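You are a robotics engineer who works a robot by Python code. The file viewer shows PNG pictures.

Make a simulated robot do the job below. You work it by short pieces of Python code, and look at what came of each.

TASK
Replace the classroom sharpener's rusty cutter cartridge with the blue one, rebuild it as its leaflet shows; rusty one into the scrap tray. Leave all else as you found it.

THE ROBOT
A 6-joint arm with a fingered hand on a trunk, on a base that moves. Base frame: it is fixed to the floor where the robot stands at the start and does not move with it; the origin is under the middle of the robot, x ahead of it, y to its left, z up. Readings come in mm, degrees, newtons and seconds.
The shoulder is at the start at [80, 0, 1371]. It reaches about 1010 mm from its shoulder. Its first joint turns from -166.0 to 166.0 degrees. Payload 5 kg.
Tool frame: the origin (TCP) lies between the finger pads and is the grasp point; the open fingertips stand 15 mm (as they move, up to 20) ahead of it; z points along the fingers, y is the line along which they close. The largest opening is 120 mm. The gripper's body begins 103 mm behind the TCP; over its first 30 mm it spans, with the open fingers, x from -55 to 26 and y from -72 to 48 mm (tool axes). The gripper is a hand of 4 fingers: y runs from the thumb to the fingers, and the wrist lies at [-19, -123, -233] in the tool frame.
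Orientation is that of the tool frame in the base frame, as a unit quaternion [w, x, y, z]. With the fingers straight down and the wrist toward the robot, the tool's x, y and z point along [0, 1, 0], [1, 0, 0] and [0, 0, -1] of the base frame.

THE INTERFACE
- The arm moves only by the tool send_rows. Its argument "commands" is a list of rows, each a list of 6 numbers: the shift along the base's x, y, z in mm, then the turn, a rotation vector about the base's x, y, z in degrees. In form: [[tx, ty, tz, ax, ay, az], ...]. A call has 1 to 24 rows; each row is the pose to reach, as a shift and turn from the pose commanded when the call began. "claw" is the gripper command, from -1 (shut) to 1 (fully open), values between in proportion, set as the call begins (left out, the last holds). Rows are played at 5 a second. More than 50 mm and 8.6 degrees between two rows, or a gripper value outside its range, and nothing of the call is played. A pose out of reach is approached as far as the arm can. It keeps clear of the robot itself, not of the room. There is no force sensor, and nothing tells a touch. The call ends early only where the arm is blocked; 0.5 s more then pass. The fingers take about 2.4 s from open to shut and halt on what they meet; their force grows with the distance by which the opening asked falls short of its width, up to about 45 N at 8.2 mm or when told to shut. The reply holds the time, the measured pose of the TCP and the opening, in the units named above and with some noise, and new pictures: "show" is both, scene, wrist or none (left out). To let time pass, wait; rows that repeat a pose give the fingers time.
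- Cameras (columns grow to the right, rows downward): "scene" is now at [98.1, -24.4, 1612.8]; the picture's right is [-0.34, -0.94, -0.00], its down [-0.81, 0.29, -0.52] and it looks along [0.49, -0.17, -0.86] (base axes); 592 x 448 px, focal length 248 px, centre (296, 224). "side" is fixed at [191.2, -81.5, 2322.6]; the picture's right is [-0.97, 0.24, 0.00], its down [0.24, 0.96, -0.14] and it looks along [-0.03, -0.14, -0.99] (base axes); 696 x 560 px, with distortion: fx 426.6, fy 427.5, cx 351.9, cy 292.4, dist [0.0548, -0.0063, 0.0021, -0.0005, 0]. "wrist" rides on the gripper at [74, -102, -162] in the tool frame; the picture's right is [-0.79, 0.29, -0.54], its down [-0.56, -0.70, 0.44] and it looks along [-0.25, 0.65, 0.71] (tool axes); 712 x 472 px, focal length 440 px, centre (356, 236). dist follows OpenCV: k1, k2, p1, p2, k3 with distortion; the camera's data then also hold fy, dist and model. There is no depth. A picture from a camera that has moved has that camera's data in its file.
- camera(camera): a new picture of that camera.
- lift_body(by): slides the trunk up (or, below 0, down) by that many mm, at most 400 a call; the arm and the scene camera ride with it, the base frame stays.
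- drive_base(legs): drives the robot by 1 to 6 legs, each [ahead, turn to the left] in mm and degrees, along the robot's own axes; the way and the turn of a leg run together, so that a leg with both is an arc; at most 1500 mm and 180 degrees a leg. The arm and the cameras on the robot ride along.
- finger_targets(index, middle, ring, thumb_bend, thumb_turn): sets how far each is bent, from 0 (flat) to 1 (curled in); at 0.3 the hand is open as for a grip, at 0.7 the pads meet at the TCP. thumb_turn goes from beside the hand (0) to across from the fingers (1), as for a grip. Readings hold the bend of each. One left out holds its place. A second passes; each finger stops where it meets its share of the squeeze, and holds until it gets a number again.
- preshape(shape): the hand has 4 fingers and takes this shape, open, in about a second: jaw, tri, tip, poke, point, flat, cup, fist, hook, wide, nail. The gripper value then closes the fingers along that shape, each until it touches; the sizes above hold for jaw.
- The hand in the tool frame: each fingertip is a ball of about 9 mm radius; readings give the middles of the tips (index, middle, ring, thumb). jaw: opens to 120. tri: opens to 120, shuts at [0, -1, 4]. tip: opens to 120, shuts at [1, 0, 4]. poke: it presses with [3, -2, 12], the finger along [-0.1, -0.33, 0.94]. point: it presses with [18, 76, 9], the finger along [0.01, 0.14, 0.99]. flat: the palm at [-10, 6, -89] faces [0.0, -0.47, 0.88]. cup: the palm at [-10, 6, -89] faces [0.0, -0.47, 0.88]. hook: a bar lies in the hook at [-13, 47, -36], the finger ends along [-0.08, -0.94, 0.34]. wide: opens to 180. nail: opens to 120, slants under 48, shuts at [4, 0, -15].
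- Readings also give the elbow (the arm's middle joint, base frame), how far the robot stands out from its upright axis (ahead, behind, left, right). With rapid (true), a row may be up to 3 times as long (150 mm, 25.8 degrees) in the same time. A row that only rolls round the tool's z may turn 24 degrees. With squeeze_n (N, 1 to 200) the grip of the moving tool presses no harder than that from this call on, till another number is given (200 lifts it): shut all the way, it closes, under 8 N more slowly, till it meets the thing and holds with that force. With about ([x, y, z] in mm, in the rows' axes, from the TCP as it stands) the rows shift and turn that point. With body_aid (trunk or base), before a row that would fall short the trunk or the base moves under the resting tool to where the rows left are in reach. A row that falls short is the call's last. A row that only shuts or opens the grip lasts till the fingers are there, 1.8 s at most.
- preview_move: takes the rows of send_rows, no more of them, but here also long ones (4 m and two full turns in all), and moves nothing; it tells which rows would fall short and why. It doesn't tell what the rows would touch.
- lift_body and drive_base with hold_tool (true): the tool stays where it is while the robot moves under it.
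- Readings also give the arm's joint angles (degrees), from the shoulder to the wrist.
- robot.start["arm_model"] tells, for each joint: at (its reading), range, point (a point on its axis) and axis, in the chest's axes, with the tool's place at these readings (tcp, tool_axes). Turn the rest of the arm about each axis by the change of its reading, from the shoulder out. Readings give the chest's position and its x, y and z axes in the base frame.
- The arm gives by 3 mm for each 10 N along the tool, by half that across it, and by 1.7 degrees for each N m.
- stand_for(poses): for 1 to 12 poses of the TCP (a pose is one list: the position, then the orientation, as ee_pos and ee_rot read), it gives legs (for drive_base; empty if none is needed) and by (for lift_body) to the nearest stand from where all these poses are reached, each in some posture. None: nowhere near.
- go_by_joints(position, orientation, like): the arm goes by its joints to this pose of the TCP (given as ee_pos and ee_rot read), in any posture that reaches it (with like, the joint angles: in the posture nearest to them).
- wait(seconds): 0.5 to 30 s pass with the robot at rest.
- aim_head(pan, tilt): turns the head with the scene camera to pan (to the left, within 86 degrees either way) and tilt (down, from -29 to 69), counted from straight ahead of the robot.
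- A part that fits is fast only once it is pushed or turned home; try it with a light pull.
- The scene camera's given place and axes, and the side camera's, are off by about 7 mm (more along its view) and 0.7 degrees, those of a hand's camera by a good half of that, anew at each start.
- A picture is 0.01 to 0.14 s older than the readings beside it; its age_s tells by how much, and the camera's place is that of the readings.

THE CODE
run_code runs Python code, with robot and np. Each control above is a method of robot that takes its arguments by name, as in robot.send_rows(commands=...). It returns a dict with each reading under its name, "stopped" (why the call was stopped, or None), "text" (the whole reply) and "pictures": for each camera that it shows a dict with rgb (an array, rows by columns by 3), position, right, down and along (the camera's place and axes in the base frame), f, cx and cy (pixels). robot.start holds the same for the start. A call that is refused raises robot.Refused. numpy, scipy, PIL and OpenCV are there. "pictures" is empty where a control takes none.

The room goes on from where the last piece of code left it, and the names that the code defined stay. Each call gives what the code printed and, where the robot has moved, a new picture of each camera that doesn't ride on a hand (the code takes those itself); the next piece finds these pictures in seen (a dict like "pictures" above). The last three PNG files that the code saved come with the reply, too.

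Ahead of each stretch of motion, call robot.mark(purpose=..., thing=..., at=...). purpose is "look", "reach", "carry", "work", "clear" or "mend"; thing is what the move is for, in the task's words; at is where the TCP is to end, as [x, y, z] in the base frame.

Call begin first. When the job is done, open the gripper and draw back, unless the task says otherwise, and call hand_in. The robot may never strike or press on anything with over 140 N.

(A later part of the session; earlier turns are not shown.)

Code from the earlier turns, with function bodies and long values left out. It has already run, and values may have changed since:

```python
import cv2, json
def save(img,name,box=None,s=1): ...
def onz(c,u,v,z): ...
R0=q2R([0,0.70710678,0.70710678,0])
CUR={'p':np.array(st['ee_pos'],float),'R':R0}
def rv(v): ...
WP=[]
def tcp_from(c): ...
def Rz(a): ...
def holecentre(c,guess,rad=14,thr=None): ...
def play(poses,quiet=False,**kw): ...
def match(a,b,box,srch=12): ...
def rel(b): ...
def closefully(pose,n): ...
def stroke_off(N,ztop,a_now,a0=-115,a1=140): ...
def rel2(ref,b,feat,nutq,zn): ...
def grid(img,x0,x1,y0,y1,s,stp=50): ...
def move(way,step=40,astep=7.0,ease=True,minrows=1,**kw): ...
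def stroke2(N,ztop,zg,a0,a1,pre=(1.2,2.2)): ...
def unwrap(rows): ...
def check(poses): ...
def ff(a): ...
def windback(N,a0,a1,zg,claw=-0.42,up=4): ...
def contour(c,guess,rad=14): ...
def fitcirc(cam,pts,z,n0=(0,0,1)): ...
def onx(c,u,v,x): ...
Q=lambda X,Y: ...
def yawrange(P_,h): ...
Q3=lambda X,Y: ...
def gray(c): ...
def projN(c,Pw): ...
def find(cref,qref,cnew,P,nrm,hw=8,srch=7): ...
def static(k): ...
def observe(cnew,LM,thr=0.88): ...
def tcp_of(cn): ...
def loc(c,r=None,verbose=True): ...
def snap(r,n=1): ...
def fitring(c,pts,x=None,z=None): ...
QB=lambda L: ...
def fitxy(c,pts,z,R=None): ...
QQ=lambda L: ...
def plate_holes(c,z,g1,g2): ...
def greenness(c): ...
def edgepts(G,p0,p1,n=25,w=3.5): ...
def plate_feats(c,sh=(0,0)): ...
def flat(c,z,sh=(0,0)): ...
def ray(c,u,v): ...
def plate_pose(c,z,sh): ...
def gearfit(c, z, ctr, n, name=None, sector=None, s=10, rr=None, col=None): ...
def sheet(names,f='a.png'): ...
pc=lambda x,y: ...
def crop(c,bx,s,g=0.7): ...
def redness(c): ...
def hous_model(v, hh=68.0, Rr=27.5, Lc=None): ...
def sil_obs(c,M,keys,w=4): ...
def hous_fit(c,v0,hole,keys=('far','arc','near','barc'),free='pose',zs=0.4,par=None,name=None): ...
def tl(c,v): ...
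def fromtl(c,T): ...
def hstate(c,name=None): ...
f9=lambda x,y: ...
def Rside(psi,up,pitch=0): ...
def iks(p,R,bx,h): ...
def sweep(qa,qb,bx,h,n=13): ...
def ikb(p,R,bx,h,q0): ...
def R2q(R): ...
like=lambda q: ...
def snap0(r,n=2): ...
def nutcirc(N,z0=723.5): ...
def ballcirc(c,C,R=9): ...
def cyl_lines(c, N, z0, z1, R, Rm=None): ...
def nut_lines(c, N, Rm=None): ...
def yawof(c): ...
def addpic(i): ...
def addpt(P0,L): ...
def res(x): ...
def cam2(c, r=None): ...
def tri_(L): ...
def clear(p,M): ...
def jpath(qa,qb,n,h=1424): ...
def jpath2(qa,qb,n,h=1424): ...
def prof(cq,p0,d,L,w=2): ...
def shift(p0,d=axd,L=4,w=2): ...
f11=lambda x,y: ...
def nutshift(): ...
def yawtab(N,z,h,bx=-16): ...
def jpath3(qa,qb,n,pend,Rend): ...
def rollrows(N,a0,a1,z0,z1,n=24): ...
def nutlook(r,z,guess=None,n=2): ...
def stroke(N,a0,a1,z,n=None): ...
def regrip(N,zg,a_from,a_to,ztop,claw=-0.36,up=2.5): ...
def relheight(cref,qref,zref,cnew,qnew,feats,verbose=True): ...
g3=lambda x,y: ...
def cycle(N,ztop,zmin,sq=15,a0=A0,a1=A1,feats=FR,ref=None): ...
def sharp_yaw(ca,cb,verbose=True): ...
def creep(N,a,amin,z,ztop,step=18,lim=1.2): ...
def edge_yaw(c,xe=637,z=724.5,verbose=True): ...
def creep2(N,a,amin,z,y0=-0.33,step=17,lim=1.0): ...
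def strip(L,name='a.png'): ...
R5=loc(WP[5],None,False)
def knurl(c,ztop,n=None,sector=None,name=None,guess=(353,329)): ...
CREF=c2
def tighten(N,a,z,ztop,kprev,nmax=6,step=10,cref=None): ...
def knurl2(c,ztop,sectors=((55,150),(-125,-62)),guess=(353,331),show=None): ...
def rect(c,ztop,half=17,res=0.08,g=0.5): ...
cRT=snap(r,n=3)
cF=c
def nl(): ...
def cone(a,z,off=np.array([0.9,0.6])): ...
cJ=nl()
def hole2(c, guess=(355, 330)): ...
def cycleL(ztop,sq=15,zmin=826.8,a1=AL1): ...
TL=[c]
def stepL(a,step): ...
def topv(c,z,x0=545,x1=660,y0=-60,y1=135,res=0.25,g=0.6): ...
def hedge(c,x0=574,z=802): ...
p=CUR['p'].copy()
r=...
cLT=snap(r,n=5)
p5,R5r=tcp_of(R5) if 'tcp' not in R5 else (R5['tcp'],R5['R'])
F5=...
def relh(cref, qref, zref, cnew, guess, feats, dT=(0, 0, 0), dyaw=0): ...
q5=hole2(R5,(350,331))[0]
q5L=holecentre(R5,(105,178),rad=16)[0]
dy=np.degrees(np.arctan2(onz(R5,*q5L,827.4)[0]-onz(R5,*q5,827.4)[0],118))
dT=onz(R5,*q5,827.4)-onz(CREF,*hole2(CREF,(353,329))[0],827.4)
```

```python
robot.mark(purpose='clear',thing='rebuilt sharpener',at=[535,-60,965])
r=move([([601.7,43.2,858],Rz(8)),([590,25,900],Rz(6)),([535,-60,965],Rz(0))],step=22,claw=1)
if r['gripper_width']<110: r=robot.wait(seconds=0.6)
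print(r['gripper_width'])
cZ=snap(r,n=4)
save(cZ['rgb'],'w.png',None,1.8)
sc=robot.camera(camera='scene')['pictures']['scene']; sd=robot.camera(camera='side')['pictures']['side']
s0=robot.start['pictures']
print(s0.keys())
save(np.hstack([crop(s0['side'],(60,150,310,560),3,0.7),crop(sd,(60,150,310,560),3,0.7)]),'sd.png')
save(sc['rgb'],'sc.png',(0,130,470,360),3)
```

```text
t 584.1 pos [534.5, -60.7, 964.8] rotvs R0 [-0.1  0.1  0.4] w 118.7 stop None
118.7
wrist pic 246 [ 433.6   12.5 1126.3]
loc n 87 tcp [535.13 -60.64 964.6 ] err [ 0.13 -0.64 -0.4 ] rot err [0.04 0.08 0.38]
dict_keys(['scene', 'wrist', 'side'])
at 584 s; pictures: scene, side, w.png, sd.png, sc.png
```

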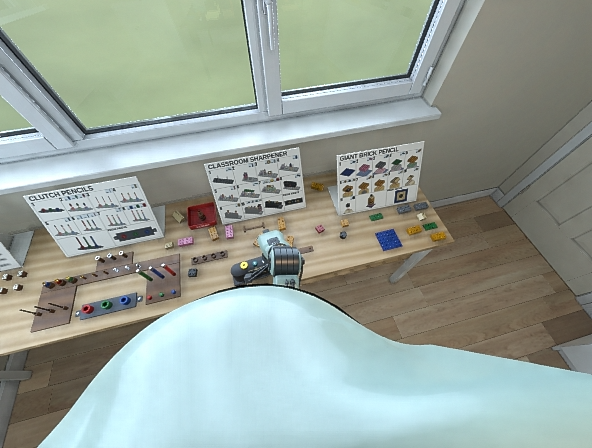

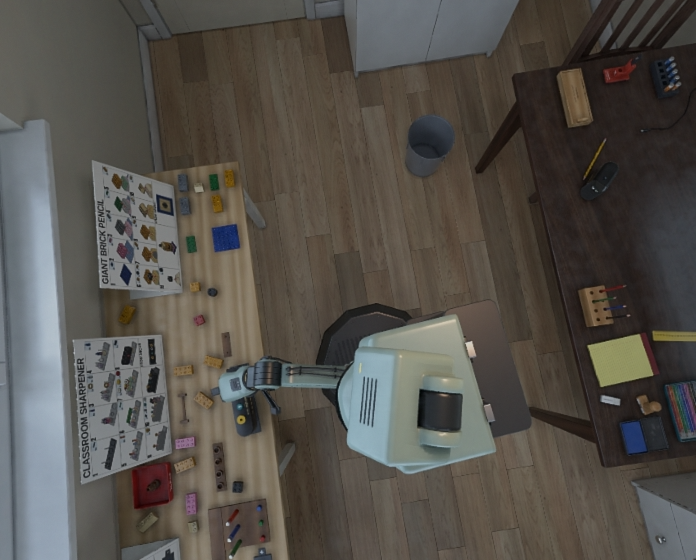

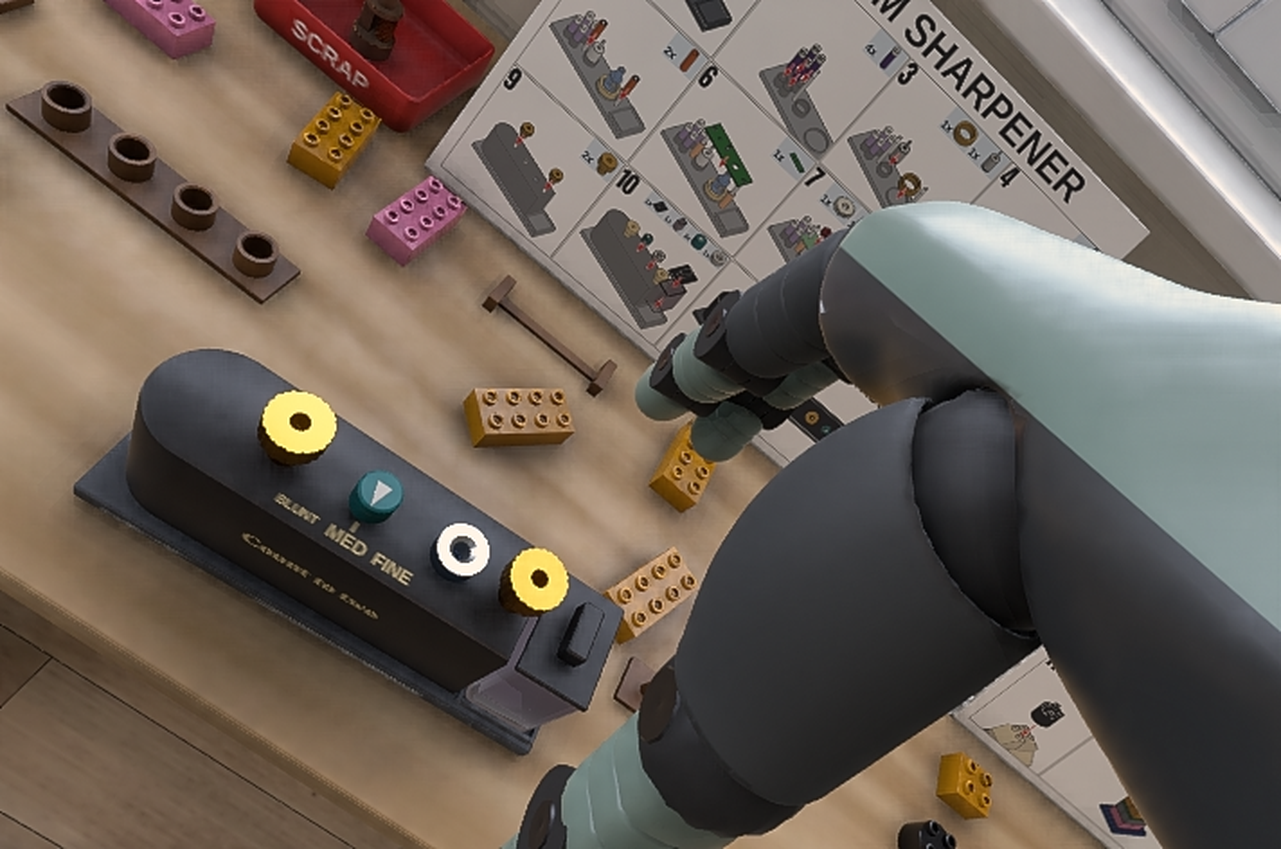

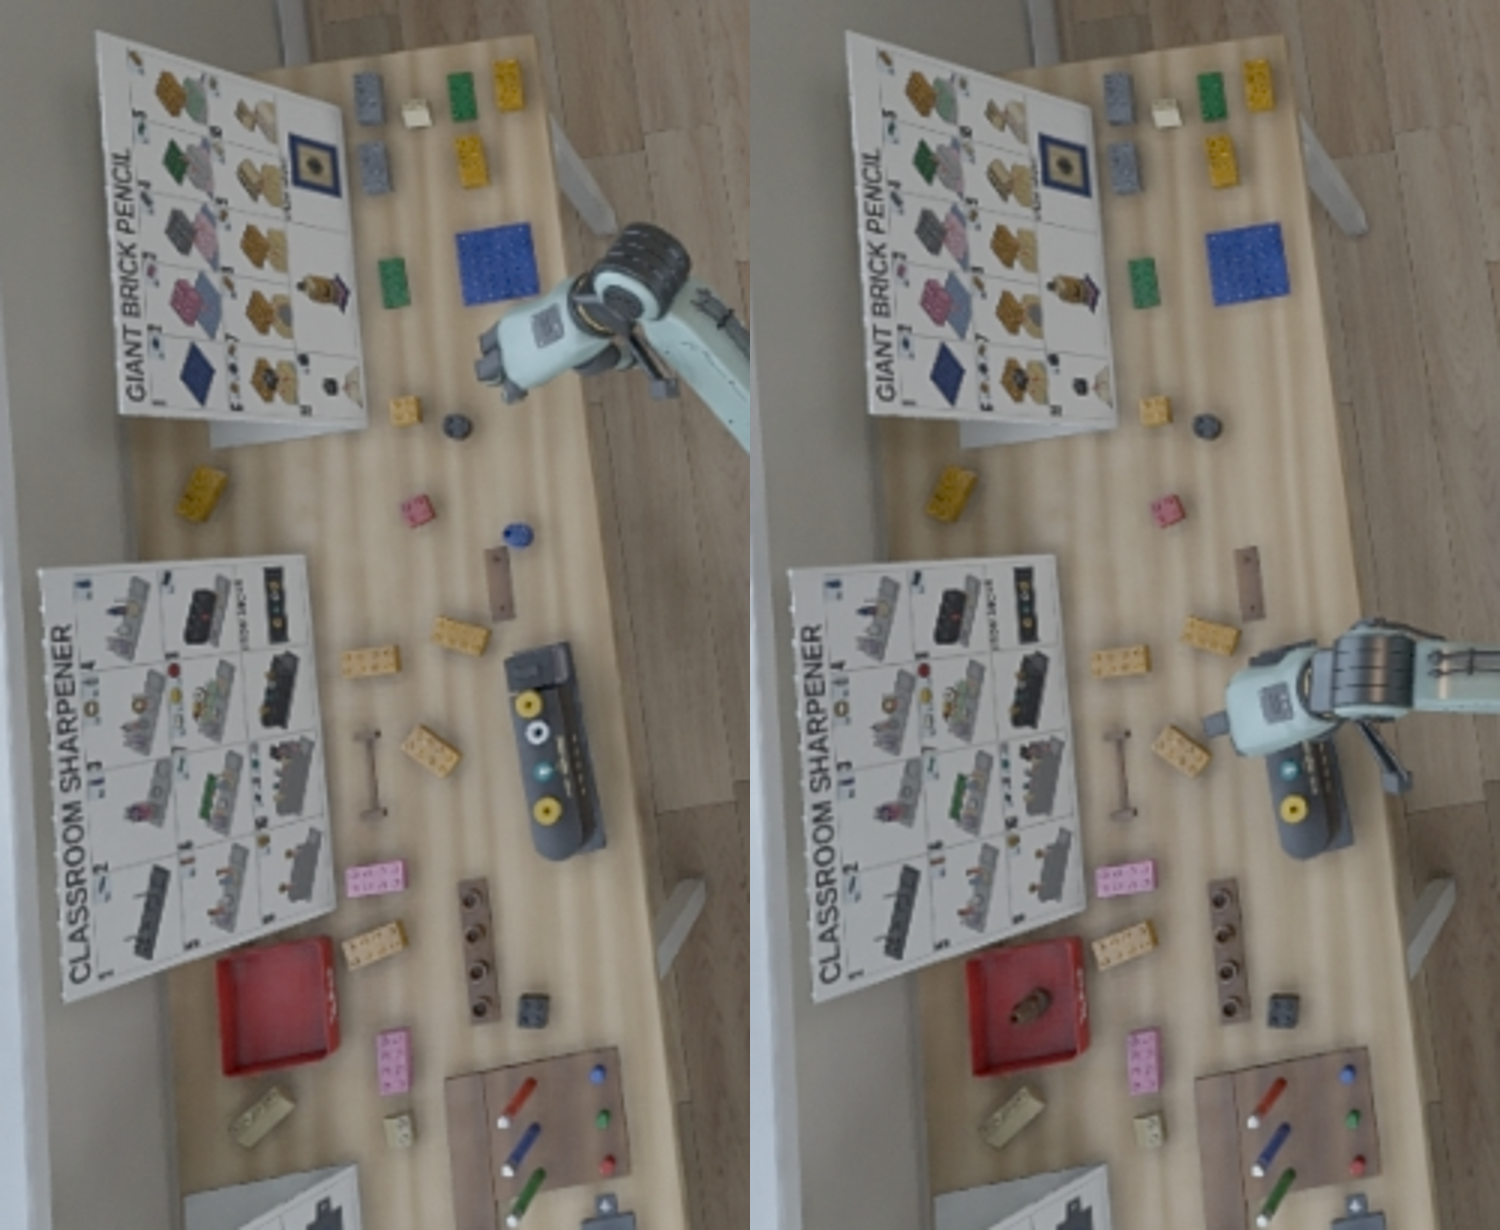

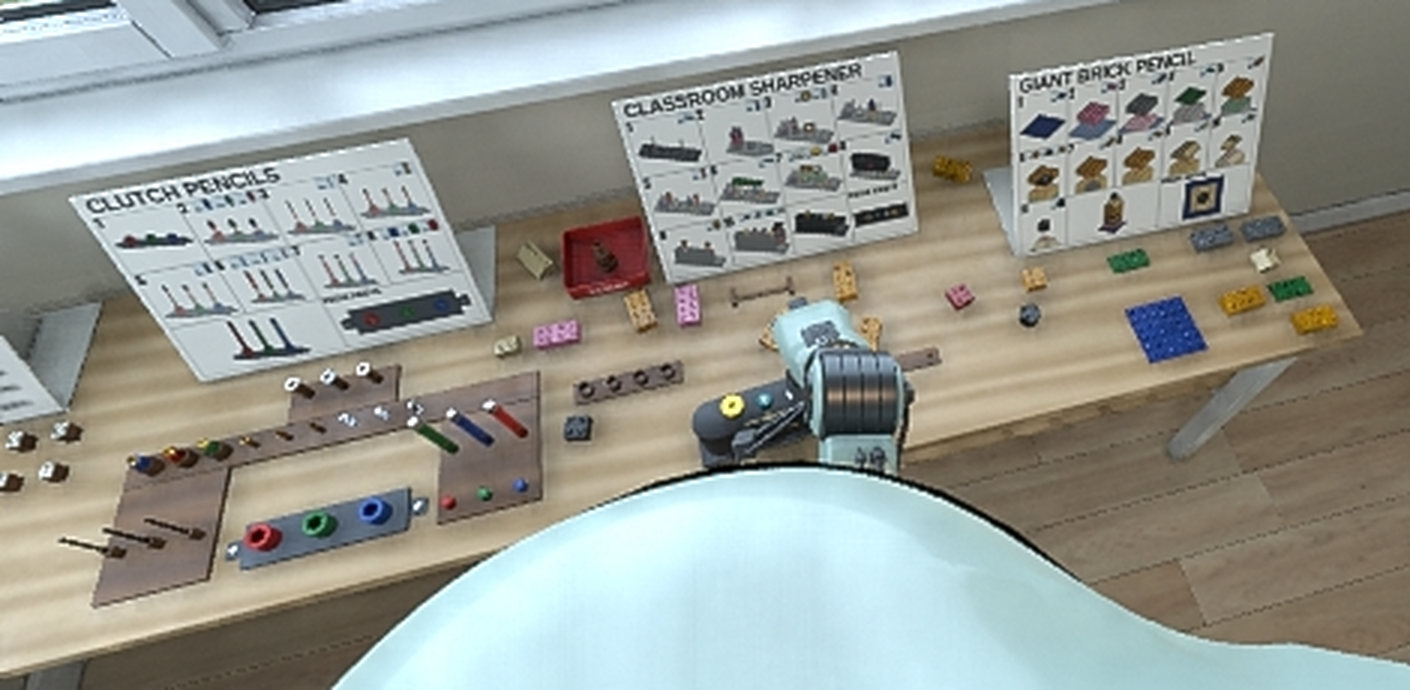

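```python
qL=holecentre(cZ,(167,234),rad=9)[0];qR=holecentre(cZ,(300,321),rad=9)[0]
PL=onz(cZ,*qL,827.4);PR=onz(cZ,*qR,827.4);print(PL.round(1),PR.round(1),np.linalg.norm(PL-PR).round(1),'orig',np.linalg.norm(onz(R5,*q5L,827.4)-onz(R5,*q5,827.4)).round(1))
print('left nut',tri_([(cZ,qL),(cLT,hole2(cLT,(354,328))[0])]))
print('right nut',tri_([(cZ,qR),(cRT,hole2(cRT,(353,329))[0]),(CREF,hole2(CREF,(353,329))[0])]))
save(np.vstack([np.hstack([topv(c_,z,x0=565,x1=640,y0=-100,y1=70,res=0.25) for z in(815.3,827.4)]) for c_ in (R5,cZ)]),'k.png')
A=cv2.GaussianBlur(s0['side']['rgb'].astype(np.float32),(0,0),1.2);B=cv2.GaussianBlur(sd['rgb'].astype(np.float32),(0,0),1.2)
B*=np.median(A/(B+1e-3));D=np.abs(A-B).max(2)
out=sd['rgb'].copy();out[D>22]=[255,0,255];save(out,'sd.png',None,1.6)
```

```text
[603.6  41.3 827.4] [601.1 -77.3 827.4] 118.7 orig 118.7
left nut (array([603.65944089,  41.33189766, 827.44358441]), [[0.0, -0.1], [-0.1, 0.2]])
right nut (array([601.71195155, -77.14215035, 825.96277146]), [[-0.7, -0.2], [0.3, -0.8], [0.6, 0.8]])
at 584 s; pictures: k.png, sd.png
```

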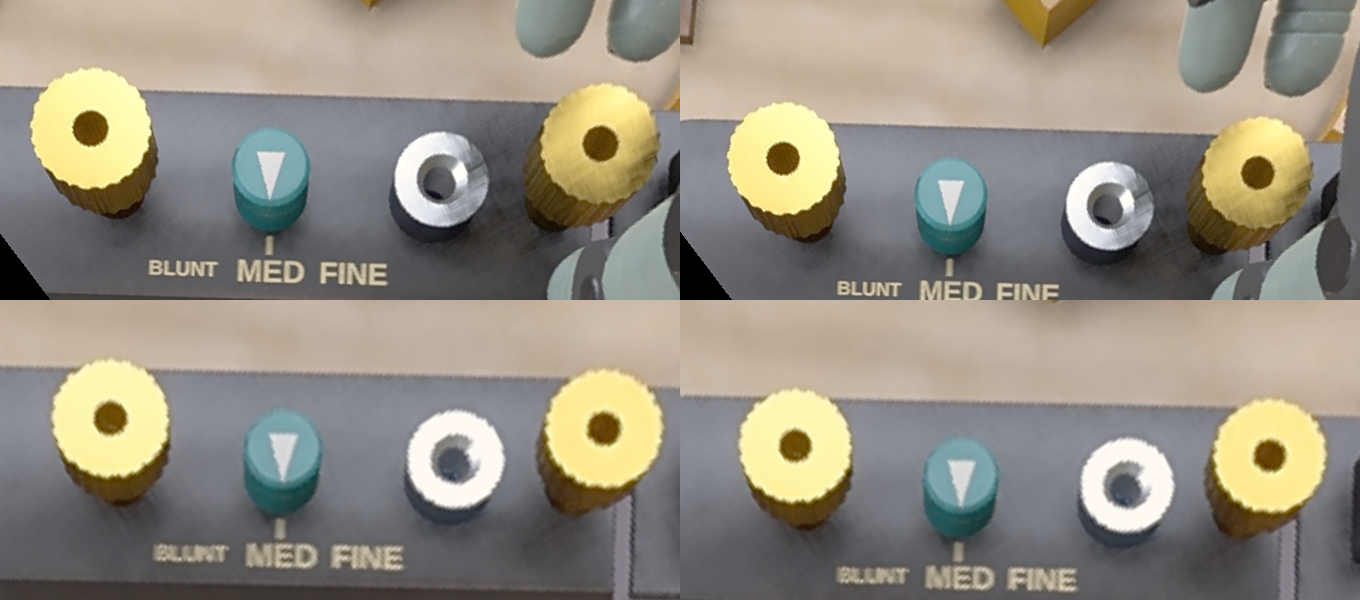

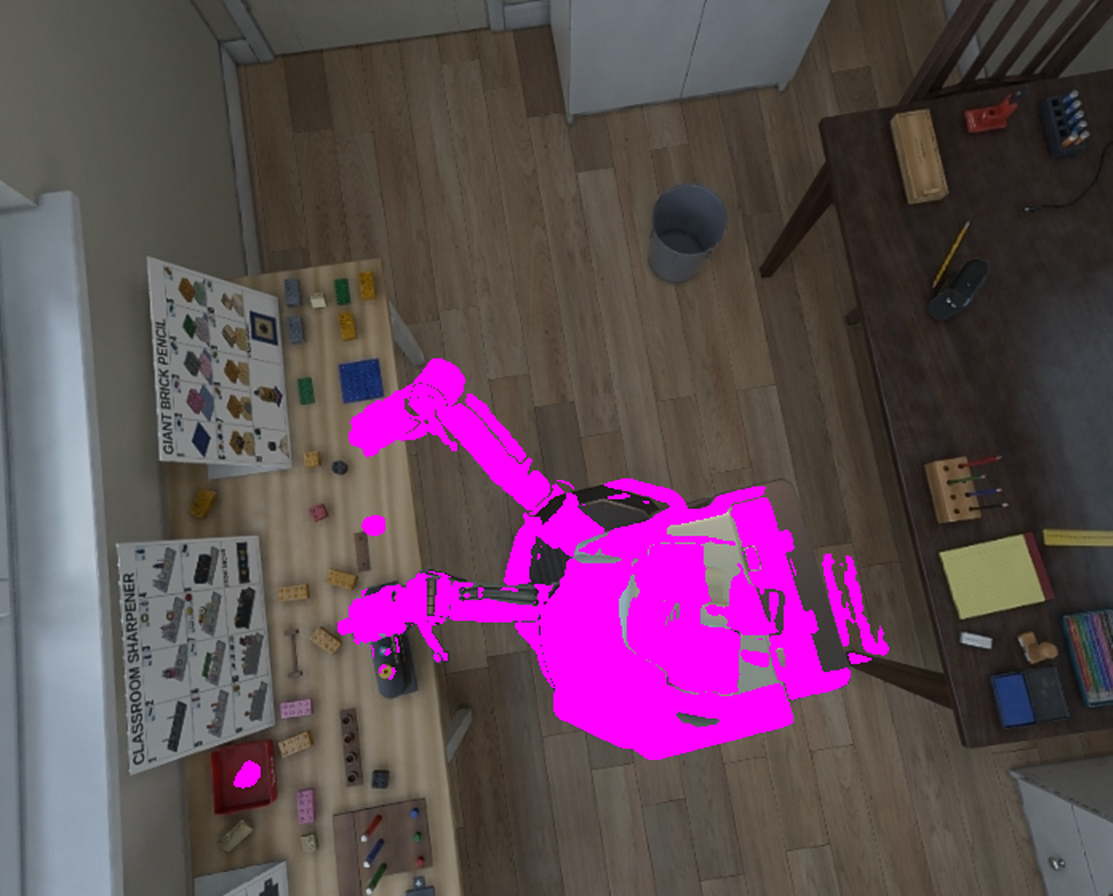

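Request:
hand_in()

```text
Handed in.
```

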